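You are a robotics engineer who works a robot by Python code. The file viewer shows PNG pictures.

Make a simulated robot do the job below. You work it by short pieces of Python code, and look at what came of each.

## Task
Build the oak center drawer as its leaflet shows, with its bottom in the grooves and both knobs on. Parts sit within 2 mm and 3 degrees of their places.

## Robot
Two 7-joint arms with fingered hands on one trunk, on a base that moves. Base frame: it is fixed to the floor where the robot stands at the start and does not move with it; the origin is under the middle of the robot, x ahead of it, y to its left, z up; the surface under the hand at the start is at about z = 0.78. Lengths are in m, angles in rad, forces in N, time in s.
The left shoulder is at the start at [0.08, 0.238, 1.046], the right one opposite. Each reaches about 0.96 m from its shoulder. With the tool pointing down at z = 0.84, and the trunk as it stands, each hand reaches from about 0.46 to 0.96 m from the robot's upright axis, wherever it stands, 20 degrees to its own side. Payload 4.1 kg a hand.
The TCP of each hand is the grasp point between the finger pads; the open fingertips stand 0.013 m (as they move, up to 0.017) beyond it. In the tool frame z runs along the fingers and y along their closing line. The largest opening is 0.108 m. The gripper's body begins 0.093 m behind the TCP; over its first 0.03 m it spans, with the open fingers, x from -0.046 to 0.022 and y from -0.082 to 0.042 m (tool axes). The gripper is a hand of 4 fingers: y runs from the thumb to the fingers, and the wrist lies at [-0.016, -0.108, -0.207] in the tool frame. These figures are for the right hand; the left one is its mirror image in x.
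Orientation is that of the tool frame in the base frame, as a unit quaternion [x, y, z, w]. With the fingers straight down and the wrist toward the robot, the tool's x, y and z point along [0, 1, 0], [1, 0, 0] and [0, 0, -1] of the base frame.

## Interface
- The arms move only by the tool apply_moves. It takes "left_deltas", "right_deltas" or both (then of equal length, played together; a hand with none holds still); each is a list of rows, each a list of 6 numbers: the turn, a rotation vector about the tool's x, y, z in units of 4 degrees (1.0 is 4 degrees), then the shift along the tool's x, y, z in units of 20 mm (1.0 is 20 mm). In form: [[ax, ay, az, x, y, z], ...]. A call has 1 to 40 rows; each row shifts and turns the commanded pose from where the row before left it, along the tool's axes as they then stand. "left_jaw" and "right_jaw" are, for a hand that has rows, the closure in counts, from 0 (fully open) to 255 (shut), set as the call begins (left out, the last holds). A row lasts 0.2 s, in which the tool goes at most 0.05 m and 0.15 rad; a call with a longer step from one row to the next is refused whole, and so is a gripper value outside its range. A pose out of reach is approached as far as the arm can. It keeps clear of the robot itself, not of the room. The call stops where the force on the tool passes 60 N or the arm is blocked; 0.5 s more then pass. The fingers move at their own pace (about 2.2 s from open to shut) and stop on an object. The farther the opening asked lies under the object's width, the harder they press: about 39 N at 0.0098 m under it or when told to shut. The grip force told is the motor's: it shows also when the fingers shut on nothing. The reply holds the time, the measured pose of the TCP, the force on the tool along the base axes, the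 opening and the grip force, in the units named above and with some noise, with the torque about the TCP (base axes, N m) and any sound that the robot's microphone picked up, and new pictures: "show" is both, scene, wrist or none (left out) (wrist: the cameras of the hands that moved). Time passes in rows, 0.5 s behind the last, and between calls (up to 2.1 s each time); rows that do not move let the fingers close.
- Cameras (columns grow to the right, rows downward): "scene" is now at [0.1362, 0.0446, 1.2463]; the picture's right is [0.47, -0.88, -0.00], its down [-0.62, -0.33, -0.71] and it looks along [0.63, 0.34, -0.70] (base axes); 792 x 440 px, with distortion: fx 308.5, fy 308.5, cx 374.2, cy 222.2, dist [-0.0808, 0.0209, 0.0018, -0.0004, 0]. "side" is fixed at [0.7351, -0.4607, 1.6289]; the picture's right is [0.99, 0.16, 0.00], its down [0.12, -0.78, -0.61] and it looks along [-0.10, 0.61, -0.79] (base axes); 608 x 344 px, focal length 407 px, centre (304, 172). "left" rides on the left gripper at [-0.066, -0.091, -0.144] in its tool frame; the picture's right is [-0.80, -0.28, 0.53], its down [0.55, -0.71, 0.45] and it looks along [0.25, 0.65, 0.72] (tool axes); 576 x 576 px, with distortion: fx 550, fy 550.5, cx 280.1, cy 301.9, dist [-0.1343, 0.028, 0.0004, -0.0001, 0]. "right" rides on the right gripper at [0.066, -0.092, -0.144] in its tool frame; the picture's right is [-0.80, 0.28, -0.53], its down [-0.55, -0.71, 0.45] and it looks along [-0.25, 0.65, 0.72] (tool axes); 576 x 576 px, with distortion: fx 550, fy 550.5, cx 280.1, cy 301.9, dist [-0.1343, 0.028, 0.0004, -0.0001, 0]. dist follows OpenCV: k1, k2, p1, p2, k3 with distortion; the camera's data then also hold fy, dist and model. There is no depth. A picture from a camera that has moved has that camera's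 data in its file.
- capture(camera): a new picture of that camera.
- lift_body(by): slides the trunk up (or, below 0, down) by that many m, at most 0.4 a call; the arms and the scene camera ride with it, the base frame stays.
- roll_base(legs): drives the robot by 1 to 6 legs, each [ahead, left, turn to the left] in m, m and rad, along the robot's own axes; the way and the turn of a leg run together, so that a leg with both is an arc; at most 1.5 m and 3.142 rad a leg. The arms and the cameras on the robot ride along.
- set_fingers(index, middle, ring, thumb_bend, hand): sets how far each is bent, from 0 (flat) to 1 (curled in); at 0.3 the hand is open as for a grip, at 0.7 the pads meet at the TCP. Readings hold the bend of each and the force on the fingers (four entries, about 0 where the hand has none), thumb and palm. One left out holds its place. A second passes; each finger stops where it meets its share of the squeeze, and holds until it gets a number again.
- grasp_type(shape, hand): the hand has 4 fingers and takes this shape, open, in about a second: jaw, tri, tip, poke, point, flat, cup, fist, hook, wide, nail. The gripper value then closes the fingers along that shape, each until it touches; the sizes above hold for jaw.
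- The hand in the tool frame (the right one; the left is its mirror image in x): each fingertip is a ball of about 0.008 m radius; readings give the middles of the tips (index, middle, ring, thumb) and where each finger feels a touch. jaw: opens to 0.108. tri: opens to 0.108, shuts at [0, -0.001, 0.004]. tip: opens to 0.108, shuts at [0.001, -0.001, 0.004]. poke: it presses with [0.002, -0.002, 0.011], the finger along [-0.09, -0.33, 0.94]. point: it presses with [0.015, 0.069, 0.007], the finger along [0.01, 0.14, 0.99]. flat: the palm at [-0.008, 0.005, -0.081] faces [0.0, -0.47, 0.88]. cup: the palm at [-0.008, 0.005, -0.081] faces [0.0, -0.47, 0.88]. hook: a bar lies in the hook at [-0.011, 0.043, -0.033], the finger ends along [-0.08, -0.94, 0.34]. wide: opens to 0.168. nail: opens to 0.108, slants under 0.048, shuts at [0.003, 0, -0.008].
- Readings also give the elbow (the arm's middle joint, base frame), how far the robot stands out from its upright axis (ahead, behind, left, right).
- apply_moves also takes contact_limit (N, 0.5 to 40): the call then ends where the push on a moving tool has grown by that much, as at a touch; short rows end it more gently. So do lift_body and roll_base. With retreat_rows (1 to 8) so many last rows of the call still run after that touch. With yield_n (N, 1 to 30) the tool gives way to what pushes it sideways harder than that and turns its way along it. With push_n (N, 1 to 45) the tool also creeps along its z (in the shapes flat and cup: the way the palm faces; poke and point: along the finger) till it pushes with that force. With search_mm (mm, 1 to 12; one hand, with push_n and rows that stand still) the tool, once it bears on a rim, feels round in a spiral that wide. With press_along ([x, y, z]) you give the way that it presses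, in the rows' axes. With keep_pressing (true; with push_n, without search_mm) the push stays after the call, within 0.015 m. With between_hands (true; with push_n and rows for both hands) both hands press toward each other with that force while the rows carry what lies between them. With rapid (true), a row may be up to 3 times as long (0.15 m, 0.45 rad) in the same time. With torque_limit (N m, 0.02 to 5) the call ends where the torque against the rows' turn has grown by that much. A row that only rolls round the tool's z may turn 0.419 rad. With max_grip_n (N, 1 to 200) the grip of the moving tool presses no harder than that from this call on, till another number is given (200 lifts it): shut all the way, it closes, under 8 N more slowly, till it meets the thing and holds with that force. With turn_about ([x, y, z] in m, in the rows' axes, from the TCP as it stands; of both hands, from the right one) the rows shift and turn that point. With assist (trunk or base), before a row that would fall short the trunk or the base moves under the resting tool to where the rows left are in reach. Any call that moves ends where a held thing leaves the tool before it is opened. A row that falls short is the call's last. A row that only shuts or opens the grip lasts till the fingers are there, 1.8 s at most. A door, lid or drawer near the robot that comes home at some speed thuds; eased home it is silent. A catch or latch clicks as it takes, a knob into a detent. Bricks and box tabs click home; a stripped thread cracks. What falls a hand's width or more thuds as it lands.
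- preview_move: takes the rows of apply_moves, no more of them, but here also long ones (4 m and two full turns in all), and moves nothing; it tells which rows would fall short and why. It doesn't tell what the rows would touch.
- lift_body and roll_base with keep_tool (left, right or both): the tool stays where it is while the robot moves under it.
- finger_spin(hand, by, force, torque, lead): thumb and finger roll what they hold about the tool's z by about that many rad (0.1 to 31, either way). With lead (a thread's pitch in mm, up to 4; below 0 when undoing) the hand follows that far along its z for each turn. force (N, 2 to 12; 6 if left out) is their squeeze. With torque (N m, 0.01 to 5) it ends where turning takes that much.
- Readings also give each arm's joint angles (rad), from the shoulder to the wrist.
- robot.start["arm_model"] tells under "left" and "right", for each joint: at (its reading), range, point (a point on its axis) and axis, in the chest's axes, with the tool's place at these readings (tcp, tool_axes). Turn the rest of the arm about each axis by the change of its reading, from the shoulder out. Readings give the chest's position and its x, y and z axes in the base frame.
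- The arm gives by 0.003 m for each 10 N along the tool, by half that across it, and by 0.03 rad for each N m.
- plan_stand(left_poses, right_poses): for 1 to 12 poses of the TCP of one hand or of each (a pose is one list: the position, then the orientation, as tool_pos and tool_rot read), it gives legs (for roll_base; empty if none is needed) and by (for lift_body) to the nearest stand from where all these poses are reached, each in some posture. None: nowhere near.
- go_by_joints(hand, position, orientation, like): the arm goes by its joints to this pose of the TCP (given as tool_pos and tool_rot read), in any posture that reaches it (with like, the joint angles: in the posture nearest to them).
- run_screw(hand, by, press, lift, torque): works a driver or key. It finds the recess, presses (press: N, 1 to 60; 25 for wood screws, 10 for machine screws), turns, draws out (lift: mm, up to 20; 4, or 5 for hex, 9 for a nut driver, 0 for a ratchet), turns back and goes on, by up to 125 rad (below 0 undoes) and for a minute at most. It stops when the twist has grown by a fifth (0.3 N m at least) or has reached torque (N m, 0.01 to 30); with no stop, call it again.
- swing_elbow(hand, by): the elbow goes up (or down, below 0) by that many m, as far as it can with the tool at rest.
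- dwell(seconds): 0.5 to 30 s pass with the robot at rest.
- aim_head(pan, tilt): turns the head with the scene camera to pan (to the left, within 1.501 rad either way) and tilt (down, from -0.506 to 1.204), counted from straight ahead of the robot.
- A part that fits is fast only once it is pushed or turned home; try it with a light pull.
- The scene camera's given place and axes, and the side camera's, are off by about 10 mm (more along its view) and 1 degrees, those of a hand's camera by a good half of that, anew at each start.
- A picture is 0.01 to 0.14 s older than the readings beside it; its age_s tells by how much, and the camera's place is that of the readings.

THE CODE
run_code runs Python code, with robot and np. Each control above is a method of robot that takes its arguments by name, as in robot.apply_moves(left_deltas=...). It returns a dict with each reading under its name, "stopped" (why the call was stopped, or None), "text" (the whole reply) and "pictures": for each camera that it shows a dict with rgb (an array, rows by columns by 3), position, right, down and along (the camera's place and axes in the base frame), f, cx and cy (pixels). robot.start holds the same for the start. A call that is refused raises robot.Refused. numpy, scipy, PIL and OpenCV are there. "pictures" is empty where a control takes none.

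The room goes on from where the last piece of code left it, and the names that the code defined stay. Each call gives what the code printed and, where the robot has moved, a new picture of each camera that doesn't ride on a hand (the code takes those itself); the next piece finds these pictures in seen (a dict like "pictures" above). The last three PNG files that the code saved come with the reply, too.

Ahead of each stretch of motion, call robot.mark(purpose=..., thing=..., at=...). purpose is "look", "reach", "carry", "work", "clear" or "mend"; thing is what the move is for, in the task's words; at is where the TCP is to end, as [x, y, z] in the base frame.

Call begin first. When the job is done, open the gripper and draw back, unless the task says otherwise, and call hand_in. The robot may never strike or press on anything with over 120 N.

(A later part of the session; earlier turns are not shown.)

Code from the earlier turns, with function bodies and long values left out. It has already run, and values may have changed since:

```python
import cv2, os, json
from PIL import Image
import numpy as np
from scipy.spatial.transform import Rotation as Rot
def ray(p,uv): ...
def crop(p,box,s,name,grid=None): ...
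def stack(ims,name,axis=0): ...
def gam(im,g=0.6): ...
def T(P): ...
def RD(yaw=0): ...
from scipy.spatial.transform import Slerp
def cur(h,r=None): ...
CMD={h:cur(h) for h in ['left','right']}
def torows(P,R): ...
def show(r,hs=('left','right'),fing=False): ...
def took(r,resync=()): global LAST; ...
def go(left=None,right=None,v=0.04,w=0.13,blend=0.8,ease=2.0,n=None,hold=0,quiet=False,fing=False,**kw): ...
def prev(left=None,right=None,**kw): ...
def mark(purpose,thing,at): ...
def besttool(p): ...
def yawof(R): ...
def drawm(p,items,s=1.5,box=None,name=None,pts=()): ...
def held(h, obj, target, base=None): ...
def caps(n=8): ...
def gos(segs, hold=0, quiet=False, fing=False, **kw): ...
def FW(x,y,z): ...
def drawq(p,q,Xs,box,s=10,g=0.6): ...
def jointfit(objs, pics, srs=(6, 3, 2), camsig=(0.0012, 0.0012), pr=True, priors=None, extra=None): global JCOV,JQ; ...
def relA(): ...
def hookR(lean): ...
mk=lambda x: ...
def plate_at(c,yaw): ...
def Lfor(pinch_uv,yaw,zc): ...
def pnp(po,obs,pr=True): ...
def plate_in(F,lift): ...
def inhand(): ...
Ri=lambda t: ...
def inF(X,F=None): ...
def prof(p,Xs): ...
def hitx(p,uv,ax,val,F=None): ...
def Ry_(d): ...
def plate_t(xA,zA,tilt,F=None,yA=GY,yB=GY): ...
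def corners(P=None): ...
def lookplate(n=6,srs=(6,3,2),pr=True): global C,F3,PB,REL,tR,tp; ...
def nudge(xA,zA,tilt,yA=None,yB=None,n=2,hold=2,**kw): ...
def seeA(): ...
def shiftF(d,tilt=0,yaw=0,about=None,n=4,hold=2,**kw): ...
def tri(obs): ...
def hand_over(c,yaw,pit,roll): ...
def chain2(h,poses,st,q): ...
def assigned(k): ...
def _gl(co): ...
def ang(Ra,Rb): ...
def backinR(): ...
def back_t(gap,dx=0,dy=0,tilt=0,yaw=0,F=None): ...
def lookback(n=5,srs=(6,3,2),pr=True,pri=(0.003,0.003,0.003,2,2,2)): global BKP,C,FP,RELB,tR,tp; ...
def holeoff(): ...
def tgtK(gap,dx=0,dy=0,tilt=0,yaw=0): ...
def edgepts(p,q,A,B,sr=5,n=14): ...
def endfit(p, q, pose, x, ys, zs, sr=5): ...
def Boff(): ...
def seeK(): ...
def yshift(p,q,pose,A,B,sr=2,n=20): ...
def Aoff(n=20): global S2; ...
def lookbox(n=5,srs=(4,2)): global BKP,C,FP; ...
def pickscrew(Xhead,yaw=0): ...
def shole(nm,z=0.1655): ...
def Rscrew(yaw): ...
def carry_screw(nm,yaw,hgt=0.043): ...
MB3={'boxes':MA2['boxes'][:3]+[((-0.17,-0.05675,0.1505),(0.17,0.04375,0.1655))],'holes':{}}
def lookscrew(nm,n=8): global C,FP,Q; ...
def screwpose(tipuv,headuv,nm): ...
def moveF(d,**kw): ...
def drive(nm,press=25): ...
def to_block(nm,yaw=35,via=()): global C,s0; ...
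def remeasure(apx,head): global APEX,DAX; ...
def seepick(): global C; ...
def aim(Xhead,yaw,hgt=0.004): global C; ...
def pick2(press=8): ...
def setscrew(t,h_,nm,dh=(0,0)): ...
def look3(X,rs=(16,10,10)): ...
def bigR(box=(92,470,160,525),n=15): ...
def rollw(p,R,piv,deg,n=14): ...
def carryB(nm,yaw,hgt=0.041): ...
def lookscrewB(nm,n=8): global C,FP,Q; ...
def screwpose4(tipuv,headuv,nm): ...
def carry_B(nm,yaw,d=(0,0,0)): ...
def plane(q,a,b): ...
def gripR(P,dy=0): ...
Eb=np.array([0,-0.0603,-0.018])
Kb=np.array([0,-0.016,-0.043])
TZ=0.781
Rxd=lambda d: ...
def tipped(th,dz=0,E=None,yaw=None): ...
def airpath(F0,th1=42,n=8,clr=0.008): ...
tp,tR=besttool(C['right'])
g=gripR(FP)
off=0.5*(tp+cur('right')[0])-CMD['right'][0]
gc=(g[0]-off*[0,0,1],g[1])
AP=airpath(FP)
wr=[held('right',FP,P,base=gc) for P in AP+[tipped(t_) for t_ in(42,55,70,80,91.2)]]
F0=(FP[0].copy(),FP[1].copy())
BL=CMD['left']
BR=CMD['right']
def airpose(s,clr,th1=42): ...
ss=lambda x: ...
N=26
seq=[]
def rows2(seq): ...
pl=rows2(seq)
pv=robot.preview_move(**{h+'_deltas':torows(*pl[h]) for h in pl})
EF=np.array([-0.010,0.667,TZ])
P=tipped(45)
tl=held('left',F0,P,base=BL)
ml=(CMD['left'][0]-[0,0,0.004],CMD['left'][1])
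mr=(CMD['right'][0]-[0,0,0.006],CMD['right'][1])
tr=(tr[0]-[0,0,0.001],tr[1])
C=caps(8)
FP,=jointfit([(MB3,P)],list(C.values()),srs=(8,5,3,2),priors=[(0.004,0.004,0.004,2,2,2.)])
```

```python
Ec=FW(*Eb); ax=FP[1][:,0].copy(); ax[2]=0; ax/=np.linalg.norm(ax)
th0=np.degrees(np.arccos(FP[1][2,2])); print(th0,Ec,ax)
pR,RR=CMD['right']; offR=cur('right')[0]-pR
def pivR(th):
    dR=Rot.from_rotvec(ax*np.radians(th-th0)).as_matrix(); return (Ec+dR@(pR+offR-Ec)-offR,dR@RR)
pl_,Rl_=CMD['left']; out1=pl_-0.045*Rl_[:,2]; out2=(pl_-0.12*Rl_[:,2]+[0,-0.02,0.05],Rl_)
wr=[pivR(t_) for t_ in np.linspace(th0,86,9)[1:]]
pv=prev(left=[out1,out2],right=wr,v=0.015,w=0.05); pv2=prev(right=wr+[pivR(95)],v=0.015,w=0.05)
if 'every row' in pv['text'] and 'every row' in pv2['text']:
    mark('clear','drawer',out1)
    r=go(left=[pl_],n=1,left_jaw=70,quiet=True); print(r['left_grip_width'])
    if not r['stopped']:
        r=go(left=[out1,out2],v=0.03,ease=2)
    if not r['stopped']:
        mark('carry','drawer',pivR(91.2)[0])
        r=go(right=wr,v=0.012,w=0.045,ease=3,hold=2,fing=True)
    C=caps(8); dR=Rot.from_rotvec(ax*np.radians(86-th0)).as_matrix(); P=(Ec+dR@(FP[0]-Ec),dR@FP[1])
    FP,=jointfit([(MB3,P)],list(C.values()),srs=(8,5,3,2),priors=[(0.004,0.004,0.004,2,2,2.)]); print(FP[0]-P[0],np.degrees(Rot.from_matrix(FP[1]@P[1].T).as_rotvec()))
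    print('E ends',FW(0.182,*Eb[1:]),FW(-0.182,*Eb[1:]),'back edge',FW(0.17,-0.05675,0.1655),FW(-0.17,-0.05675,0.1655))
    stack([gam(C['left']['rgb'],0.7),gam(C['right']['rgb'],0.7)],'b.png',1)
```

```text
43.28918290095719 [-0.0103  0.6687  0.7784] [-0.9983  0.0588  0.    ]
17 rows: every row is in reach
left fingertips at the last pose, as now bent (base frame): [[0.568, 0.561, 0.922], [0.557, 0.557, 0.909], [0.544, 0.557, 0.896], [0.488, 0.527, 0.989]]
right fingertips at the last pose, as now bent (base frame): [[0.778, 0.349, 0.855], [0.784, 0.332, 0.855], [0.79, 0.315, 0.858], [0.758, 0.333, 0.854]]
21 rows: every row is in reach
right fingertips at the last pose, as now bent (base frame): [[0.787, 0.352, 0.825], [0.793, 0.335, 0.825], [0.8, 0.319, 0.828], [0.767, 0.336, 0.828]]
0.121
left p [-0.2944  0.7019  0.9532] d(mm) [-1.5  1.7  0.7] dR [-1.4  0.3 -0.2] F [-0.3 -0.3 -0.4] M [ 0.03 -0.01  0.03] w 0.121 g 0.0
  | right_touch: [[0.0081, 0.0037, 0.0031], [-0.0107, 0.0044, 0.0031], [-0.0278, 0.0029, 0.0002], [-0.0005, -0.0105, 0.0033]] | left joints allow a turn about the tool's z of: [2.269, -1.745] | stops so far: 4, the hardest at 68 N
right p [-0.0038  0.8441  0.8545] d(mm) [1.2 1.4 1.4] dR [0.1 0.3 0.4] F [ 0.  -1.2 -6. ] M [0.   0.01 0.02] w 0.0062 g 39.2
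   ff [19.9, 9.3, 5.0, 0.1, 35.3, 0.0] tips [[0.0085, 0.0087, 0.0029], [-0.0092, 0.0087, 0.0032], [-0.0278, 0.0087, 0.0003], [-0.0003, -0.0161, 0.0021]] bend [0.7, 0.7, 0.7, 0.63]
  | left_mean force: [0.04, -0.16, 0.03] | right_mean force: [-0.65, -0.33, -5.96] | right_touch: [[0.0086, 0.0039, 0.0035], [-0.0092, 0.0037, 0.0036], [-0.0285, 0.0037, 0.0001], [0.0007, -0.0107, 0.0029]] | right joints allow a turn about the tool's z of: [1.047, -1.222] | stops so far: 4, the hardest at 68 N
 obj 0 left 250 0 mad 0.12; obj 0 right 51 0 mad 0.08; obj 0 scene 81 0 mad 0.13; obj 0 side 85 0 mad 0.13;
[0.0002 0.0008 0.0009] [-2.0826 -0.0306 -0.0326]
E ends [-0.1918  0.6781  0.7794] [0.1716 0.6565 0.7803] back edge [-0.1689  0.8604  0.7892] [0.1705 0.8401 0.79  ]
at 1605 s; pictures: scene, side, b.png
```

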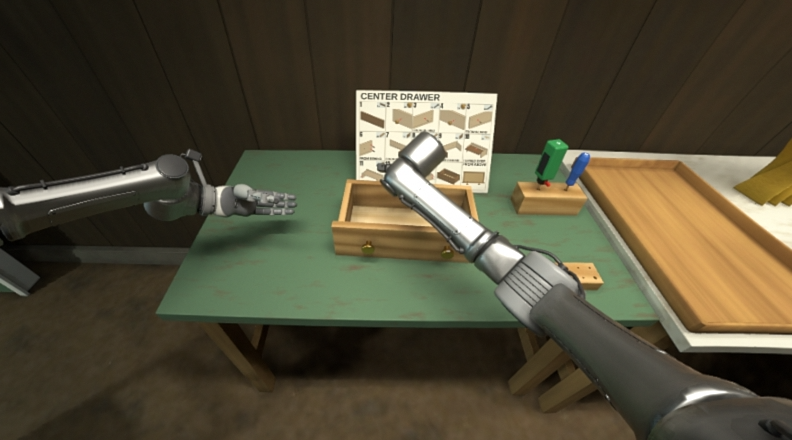

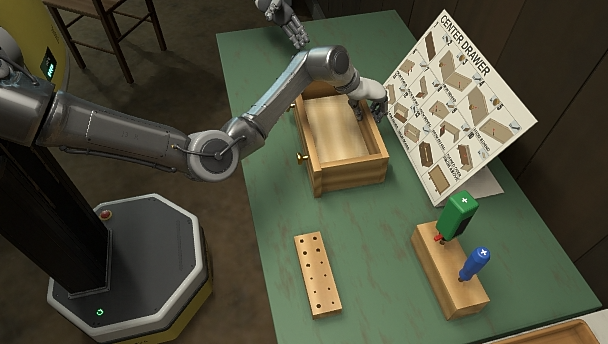

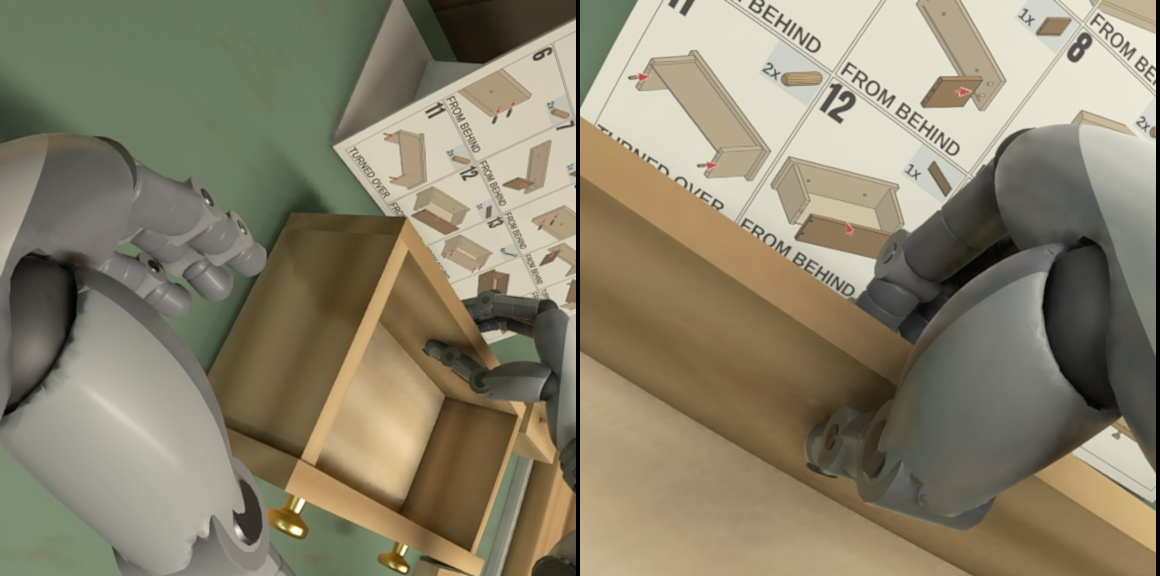

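```python
z0=cur('right')[0][2]
mark('carry','drawer',pivR(89.3)[0])
r=go(right=[pivR(88),pivR(91)],v=0.0015,w=0.02,ease=0,contact_limit=5,fing=True); print('down',z0-cur('right')[0][2])
Fz=T(r['right_ft_force'])[2]
if z0-cur('right')[0][2]>0.007 and Fz>-3:
    p,R=CMD['right']; w=[p+[0,0,0.10],(np.array([0.20,0.68,1.05]),RD(5))]
    pv=prev(right=w,v=0.035)
    if 'every row' in pv['text']:
        mark('clear','drawer',w[-1][0])
        r=go(right=[p],n=1,right_jaw=120)
        if not r['stopped']: r=go(right=w,v=0.035,ease=2.5,hold=1)
C=caps(10); FP,=jointfit([(MB3,FP)],list(C.values()),srs=(8,5,3,2),priors=[(0.004,0.004,0.008,4,2,2.)])
print('E ends',FW(0.182,*Eb[1:]),FW(-0.182,*Eb[1:]),'back edge',FW(0.17,-0.05675,0.1655),FW(-0.17,-0.05675,0.1655))
stack([gam(C['left']['rgb'],0.7),gam(C['right']['rgb'],0.7)],'b.png',1)
```

```text
STOPPED: stopped in row 12 (right hand): the force on the tool changed by as much as was asked; the commanded pose now lies on the row's line, as far along as the tool got
right p [-0.004   0.8495  0.8441] d(mm) [0.6 0.4 6.6] dR [ 0.5 -0.1  0.5] F [-0.  -2.4 -3.1] M [ 0.01 -0.03  0.02] w 0.0062 g 39.1
   ff [20.3, 9.7, 4.9, 0.0, 37.0, 0.1] tips [[0.0078, 0.0079, 0.0031], [-0.0092, 0.0087, 0.0032], [-0.0278, 0.0087, 0.0003], [-0.0003, -0.0161, 0.0021]] bend [0.7, 0.7, 0.7, 0.64]
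  | right_touch: [[0.0082, 0.0045, 0.0028], [-0.0089, 0.0041, 0.0031], [-0.0276, 0.0044, 0.0], [0.0004, -0.0105, 0.0027]] | right joints allow a turn about the tool's z of: [0.873, -1.047] | stops so far: 4, the hardest at 68 N | stopped in row 12 (right hand): the force on the tool changed by as much as was asked; the commanded pose now lies on the row's line, as far along as the tool got
down 0.010400000000000076
 obj 0 left 288 0 mad 0.17; obj 0 right 49 0 mad 0.04; obj 0 scene 81 0 mad 0.11; obj 0 side 86 0 mad 0.12;
E ends [-0.1915  0.6787  0.7799] [0.1719 0.6575 0.7808] back edge [-0.1688  0.8613  0.7793] [0.1707 0.8414 0.7802]
at 1608 s; pictures: scene, side, b.png
```

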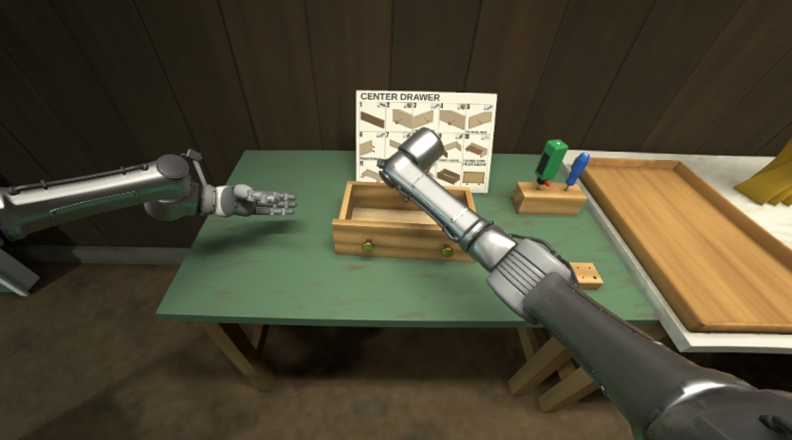

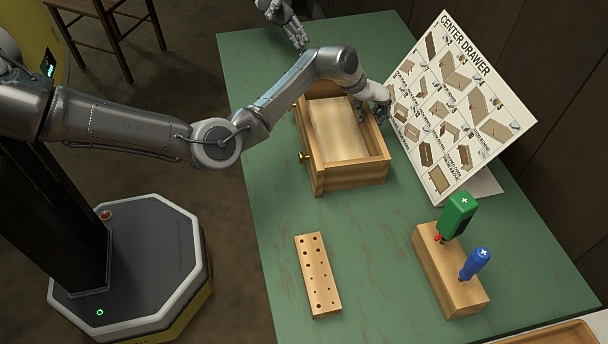

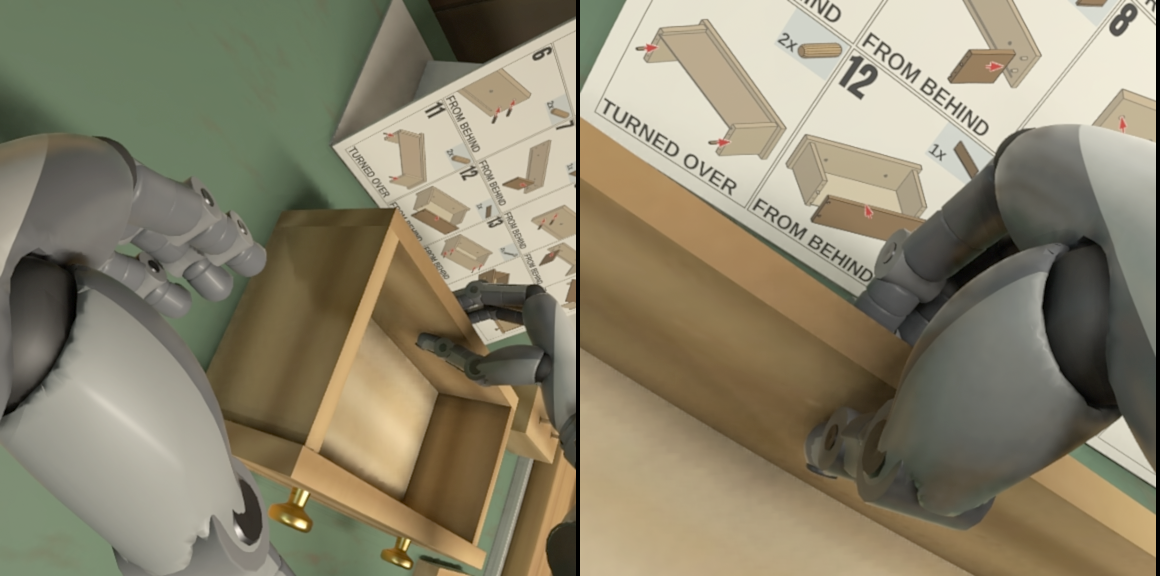

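```python
p,R=CMD['right']; w=[p+[0,0,0.11],(np.array([0.26,0.66,1.05]),RD(5))]
pv=prev(right=w,v=0.035)
if 'every row' in pv['text']:
    mark('clear','drawer',w[-1][0])
    r=go(right=[p],n=1,right_jaw=120)
    if not r['stopped']: r=go(right=w,v=0.035,ease=2.5,hold=1,right_jaw=100)
C=caps(12); FP,=jointfit([(MB3,FP)],list(C.values()),srs=(8,5,3,2),priors=[(0.004,0.004,0.008,4,2,2.)]); Q=dict(JQ)
print('E ends',FW(0.182,*Eb[1:]),FW(-0.182,*Eb[1:]),'back edge',FW(0.17,-0.05675,0.1655),FW(-0.17,-0.05675,0.1655))
stack([gam(C['left']['rgb'],0.7),gam(C['right']['rgb'],0.7)],'b.png',1)
stack([gam(crop(C['scene'],(320,170,500,275),6,None,10),0.85),gam(crop(C['side'],(275,60,405,210),6,None,10),0.85)],'a.png',1)
```

```text
15 rows: every row is in reach
right fingertips at the last pose, as now bent (base frame): [[0.711, 0.033, 1.045], [0.719, 0.018, 1.045], [0.728, 0.001, 1.048], [0.693, 0.014, 1.045]]
right p [-0.0041  0.849   0.8436] d(mm) [-0.1 -0.5 -0.5] dR [ 0.2  0.5 -0.6] F [ 0.2 -0.4 -0.1] M [-0.02  0.01  0.01] w 0.0554 g 0.1
  | left_mean force: [0.04, 0.12, 0.1] | right_mean force: [0.18, 0.03, -0.25] | right joints allow a turn about the tool's z of: [0.873, -1.047] | stops so far: 4, the hardest at 68 N
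right p [0.2594 0.6584 1.0473] d(mm) [-0.6 -1.6 -2.7] dR [ 0.1  0.5 -0.5] F [-0.  -0.5 -0.1] M [-0.01  0.02 -0.02] w 0.0635 g 0.0
  | right joints allow a turn about the tool's z of: [2.094, -3.665] | stops so far: 4, the hardest at 68 N
 obj 0 left 306 0 mad 0.15; obj 0 right 123 0 mad 0.15; obj 0 scene 108 0 mad 0.11; obj 0 side 93 0 mad 0.13;
E ends [-0.1918  0.6788  0.7798] [0.1716 0.6581 0.7797] back edge [-0.1693  0.8614  0.7791] [0.1701 0.842  0.779 ]
at 1614 s; pictures: scene, side, b.png, a.png
```

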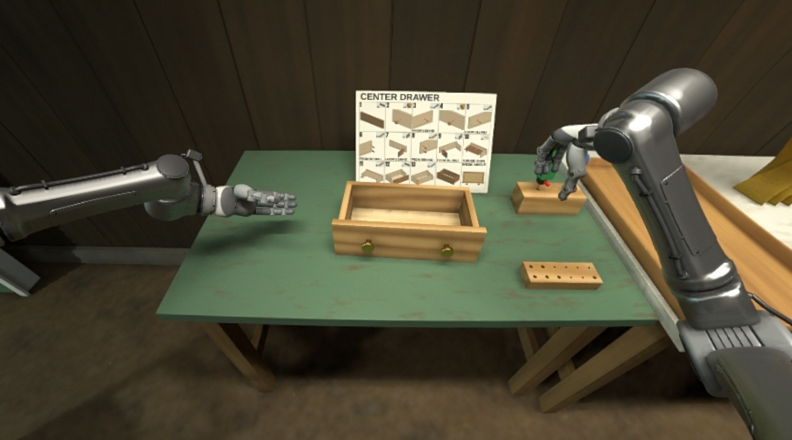

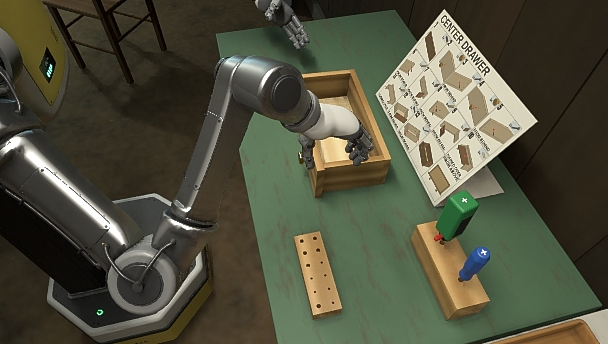

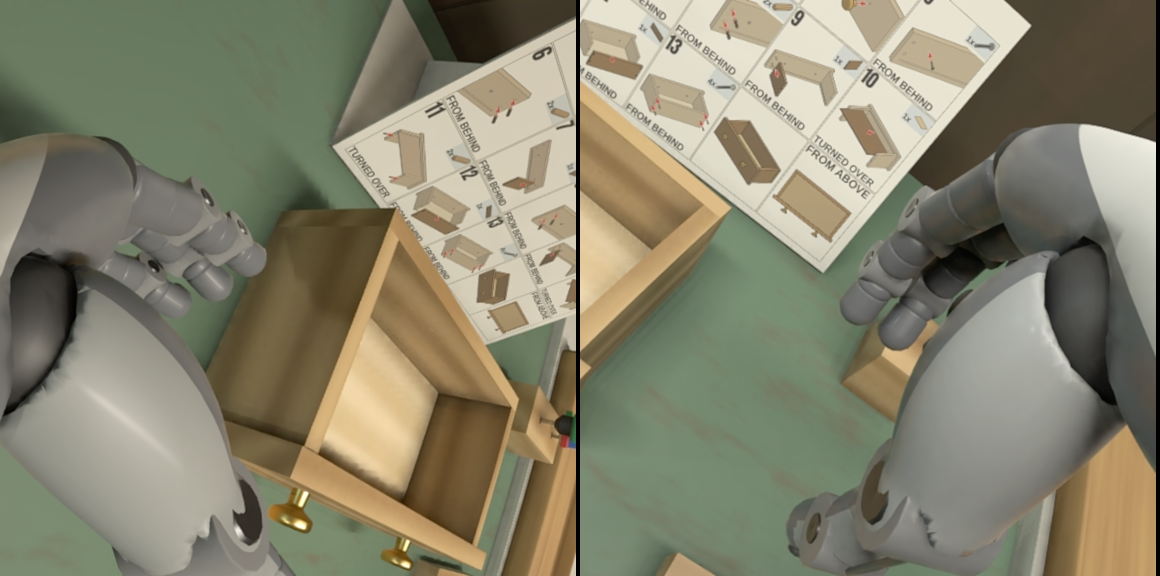

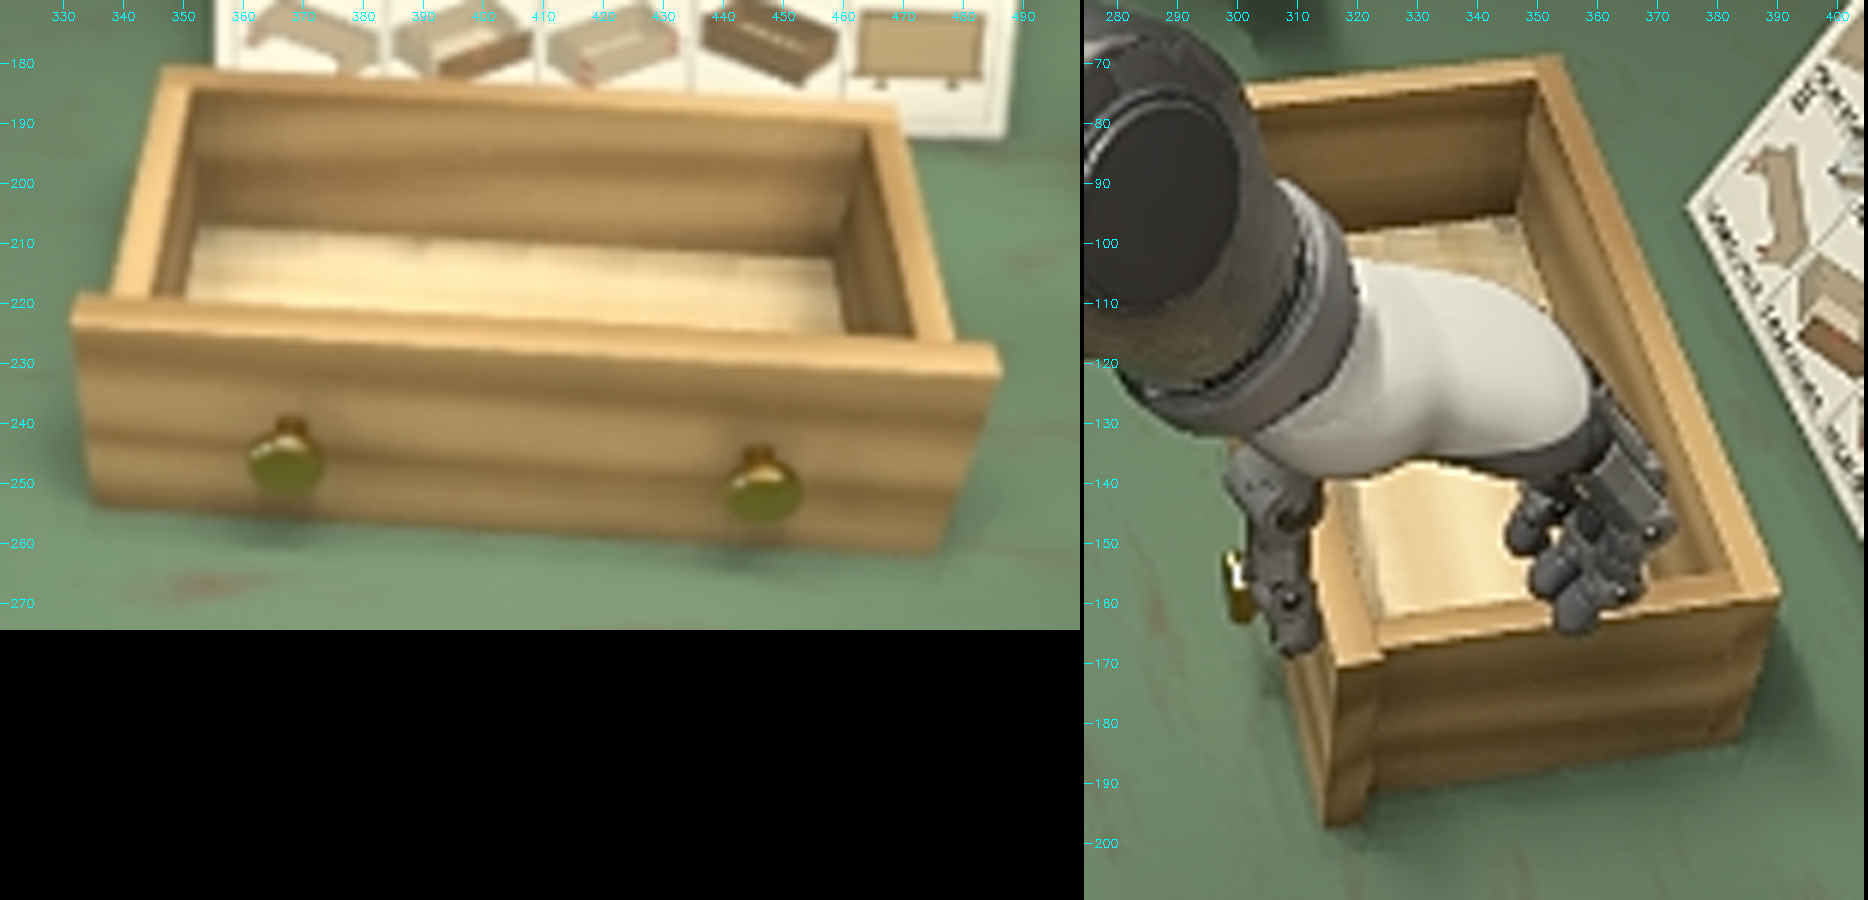

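```python
im=gam(crop(C['left'],(190,190,530,576),3,None,None),0.7); im2=gam(crop(C['right'],(0,80,190,400),3,None,None),0.8)
stack([im,im2],'a.png',1)
s0=robot.start['pictures']['side']['rgb']
stack([cv2.resize(s0,None,fx=1.5,fy=1.5,interpolation=cv2.INTER_CUBIC),cv2.resize(C['side']['rgb'],None,fx=1.5,fy=1.5,interpolation=cv2.INTER_CUBIC)],'b.png',1)
for uv in [(291,514),(396,556)]:
    d=T(ray(Q['left'],np.array(uv,float))[0]); o=T(Q['left']['position']); dl=d@FP[1]; ol=inF(o,FP); s=(-0.040-ol[2])/dl[2]; print('knob in front frame',(ol+s*dl).round(4))
Image.fromarray(drawq(C['left'],Q['left'],[FW(x,y,z) for x in(0.095,-0.095) for y in (0,) for z in np.arange(-0.018,-0.0431,-0.005)],(250,470,440,576),8,0.7)).save('c.png')
```

```text
knob in front frame [-0.315  -0.2851 -0.04  ]
knob in front frame [-0.7242 -0.2823 -0.04  ]
at 1614 s; pictures: a.png, b.png, c.png
```

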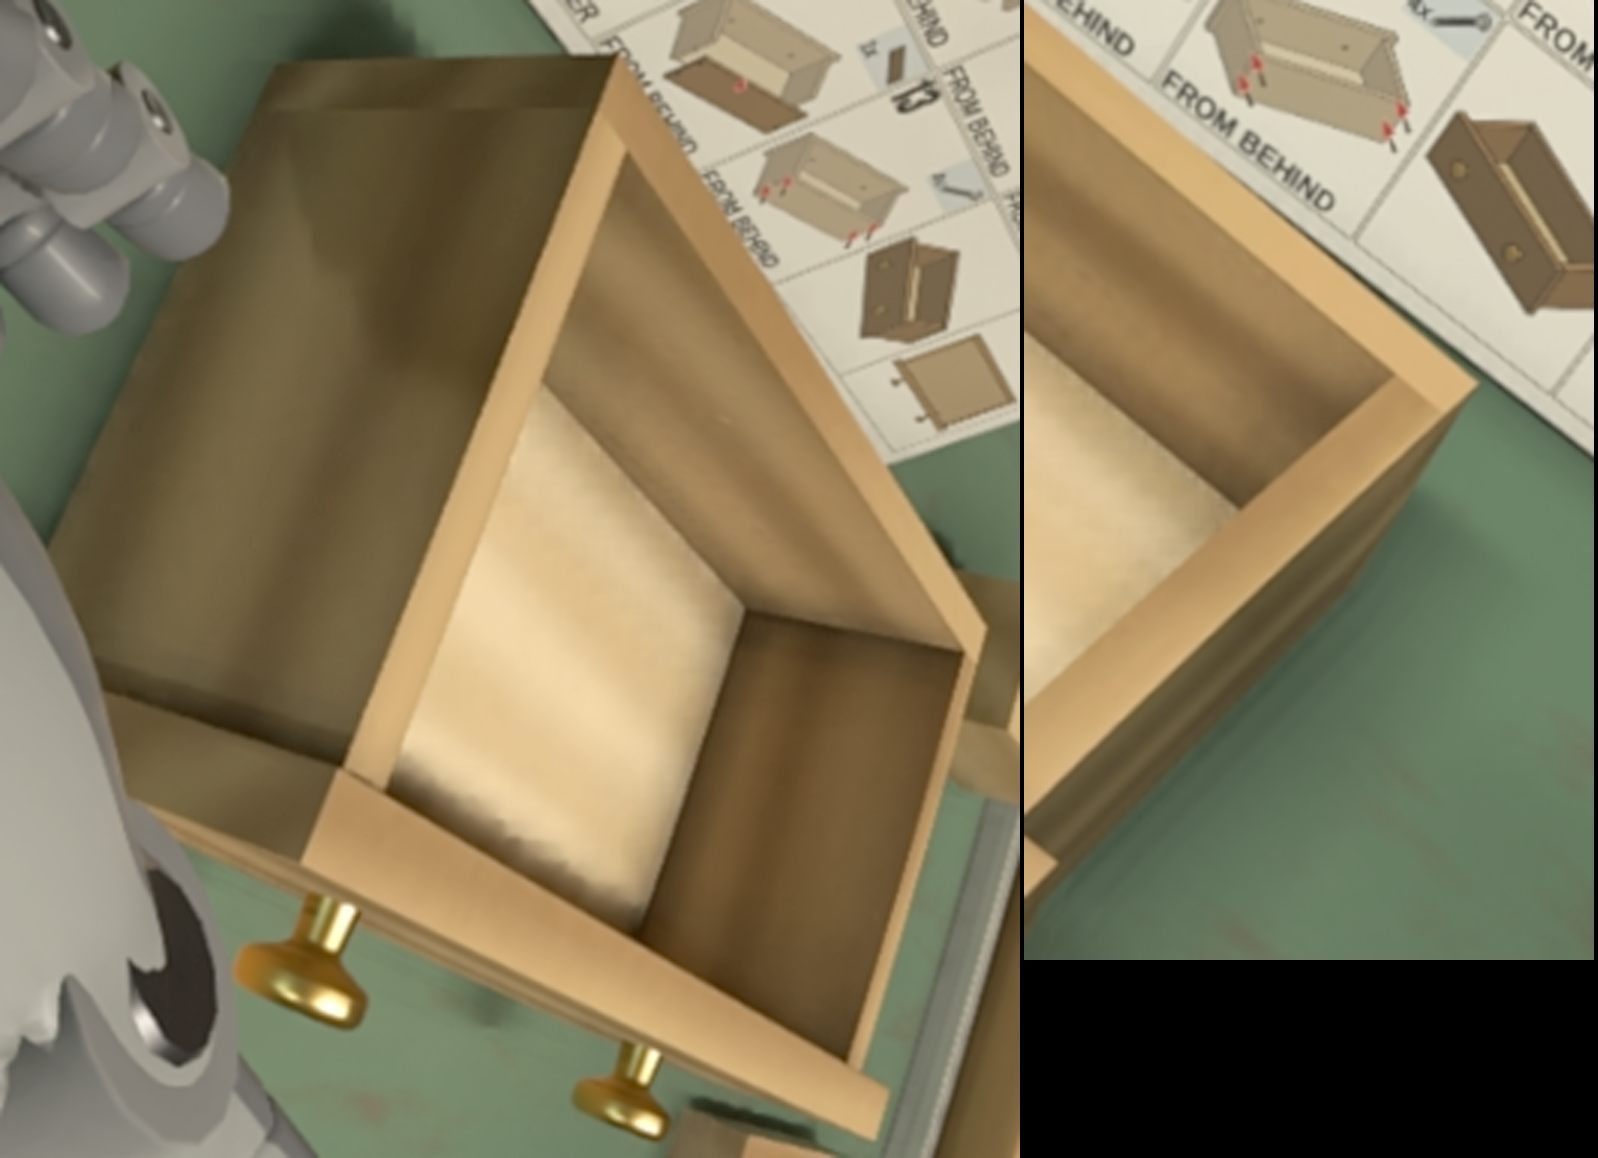

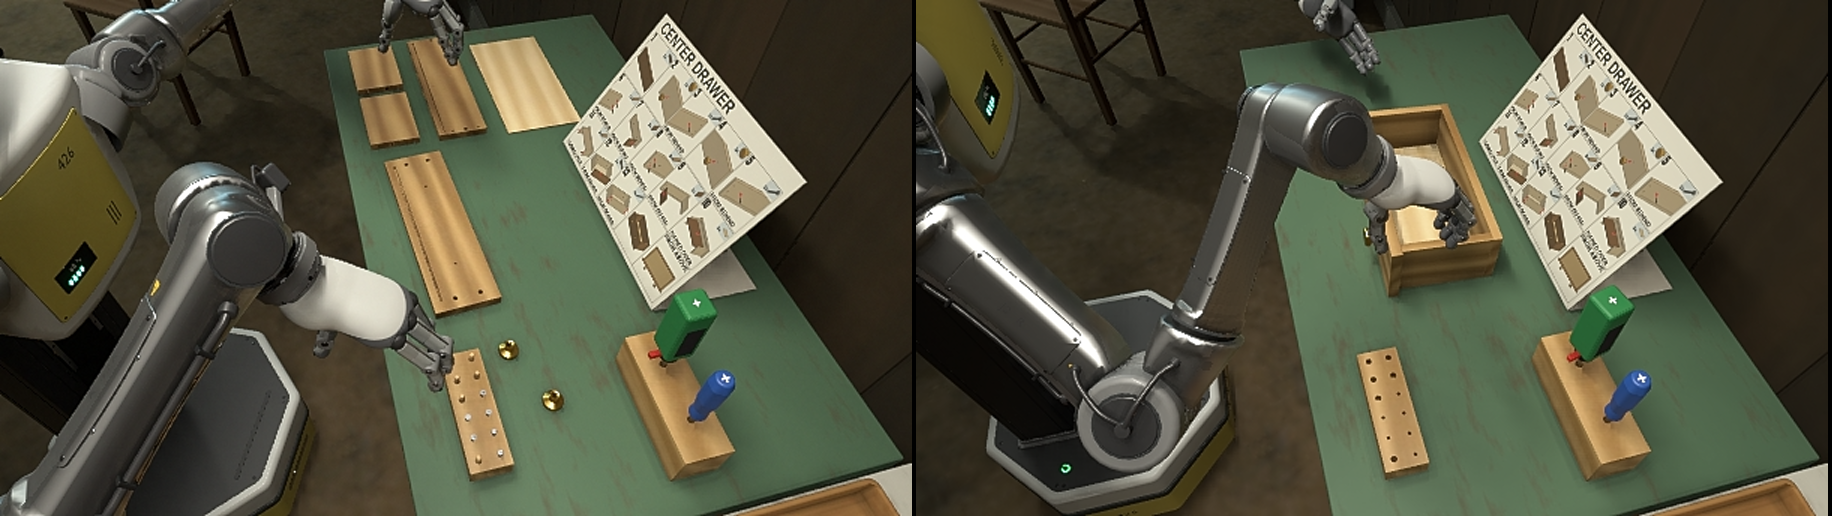

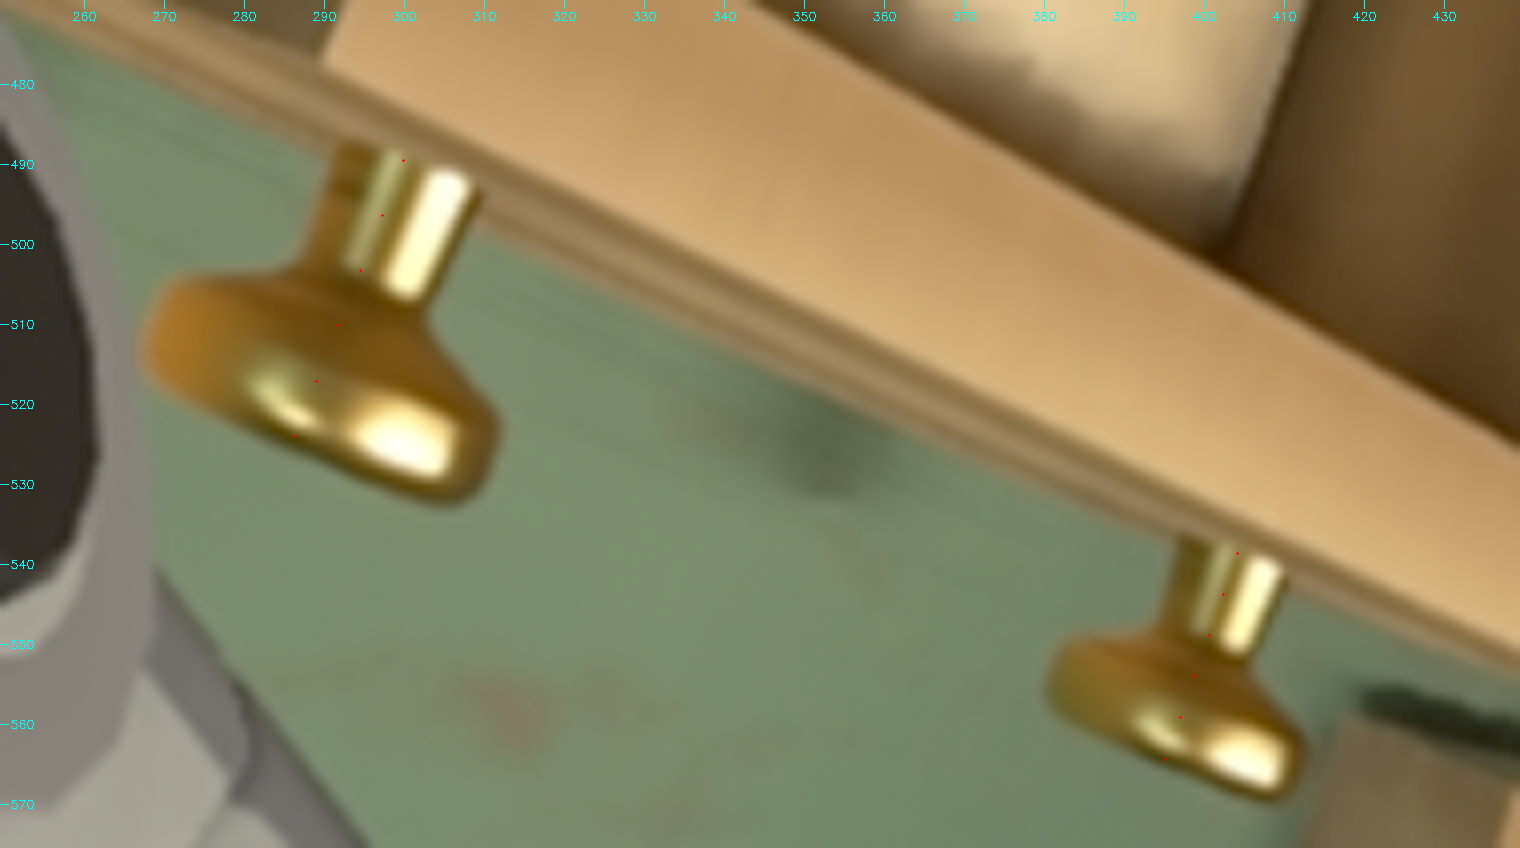

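```python
stack([gam(crop(s0,(420,180,500,260),11,None,5),0.8),gam(crop(C['side'],(420,180,500,260),11,None,5),0.8)],'a.png',1)
```

```text
at 1614 s; pictures: a.png
```

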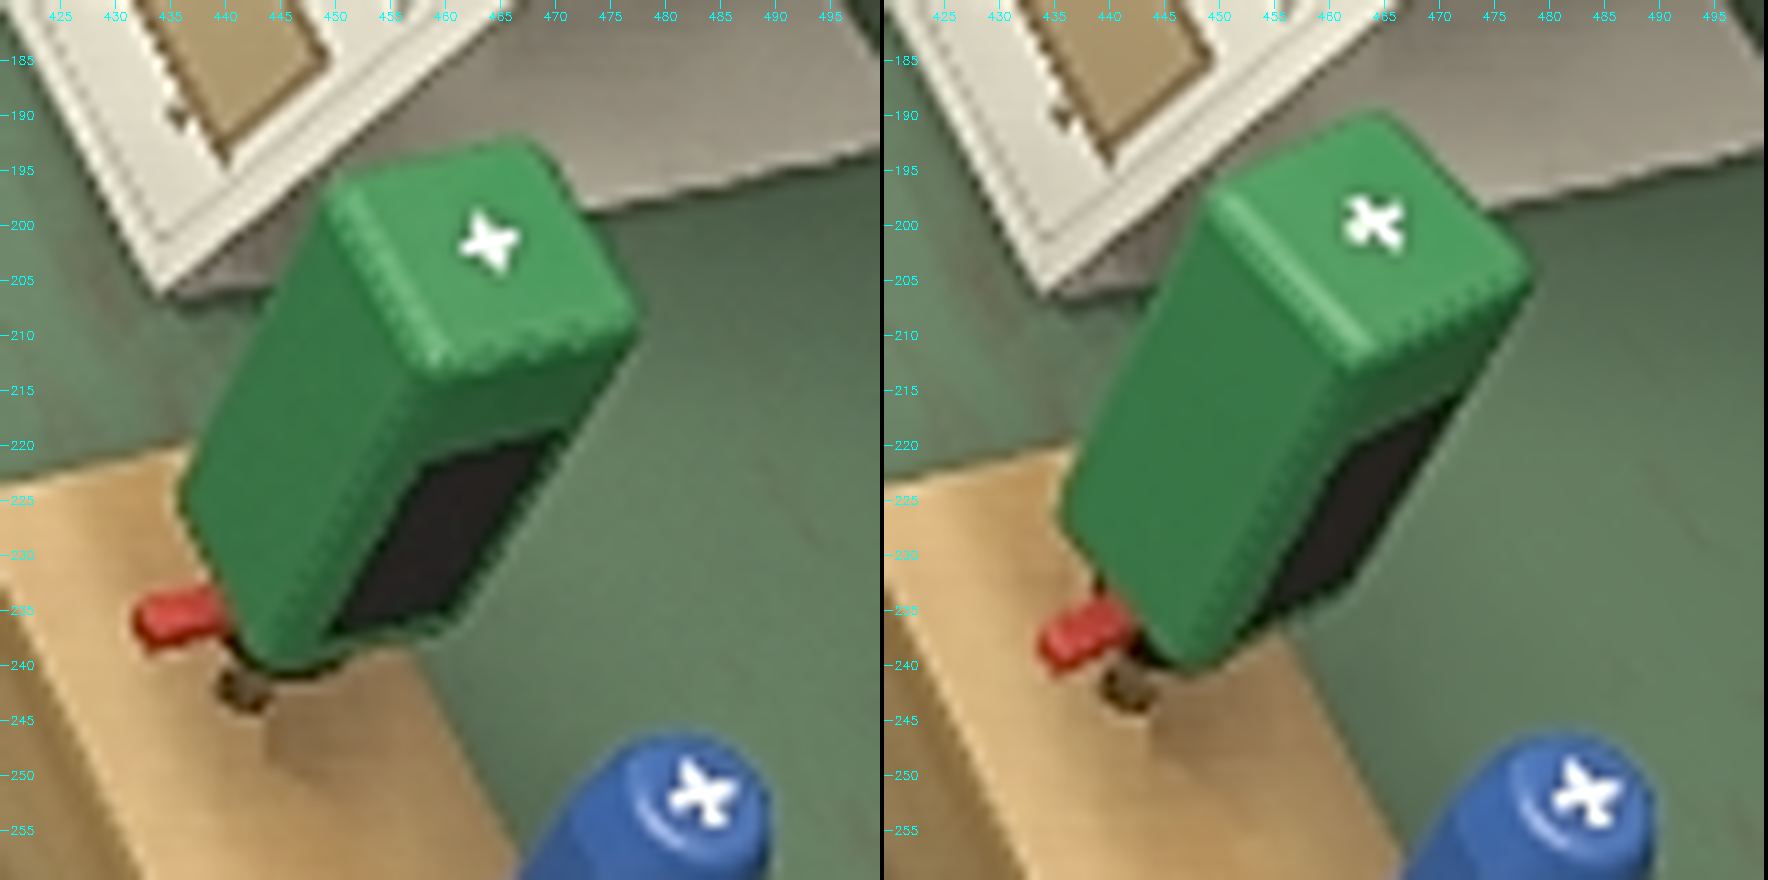

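Request:
hand_in()

```text
Handed in.
```

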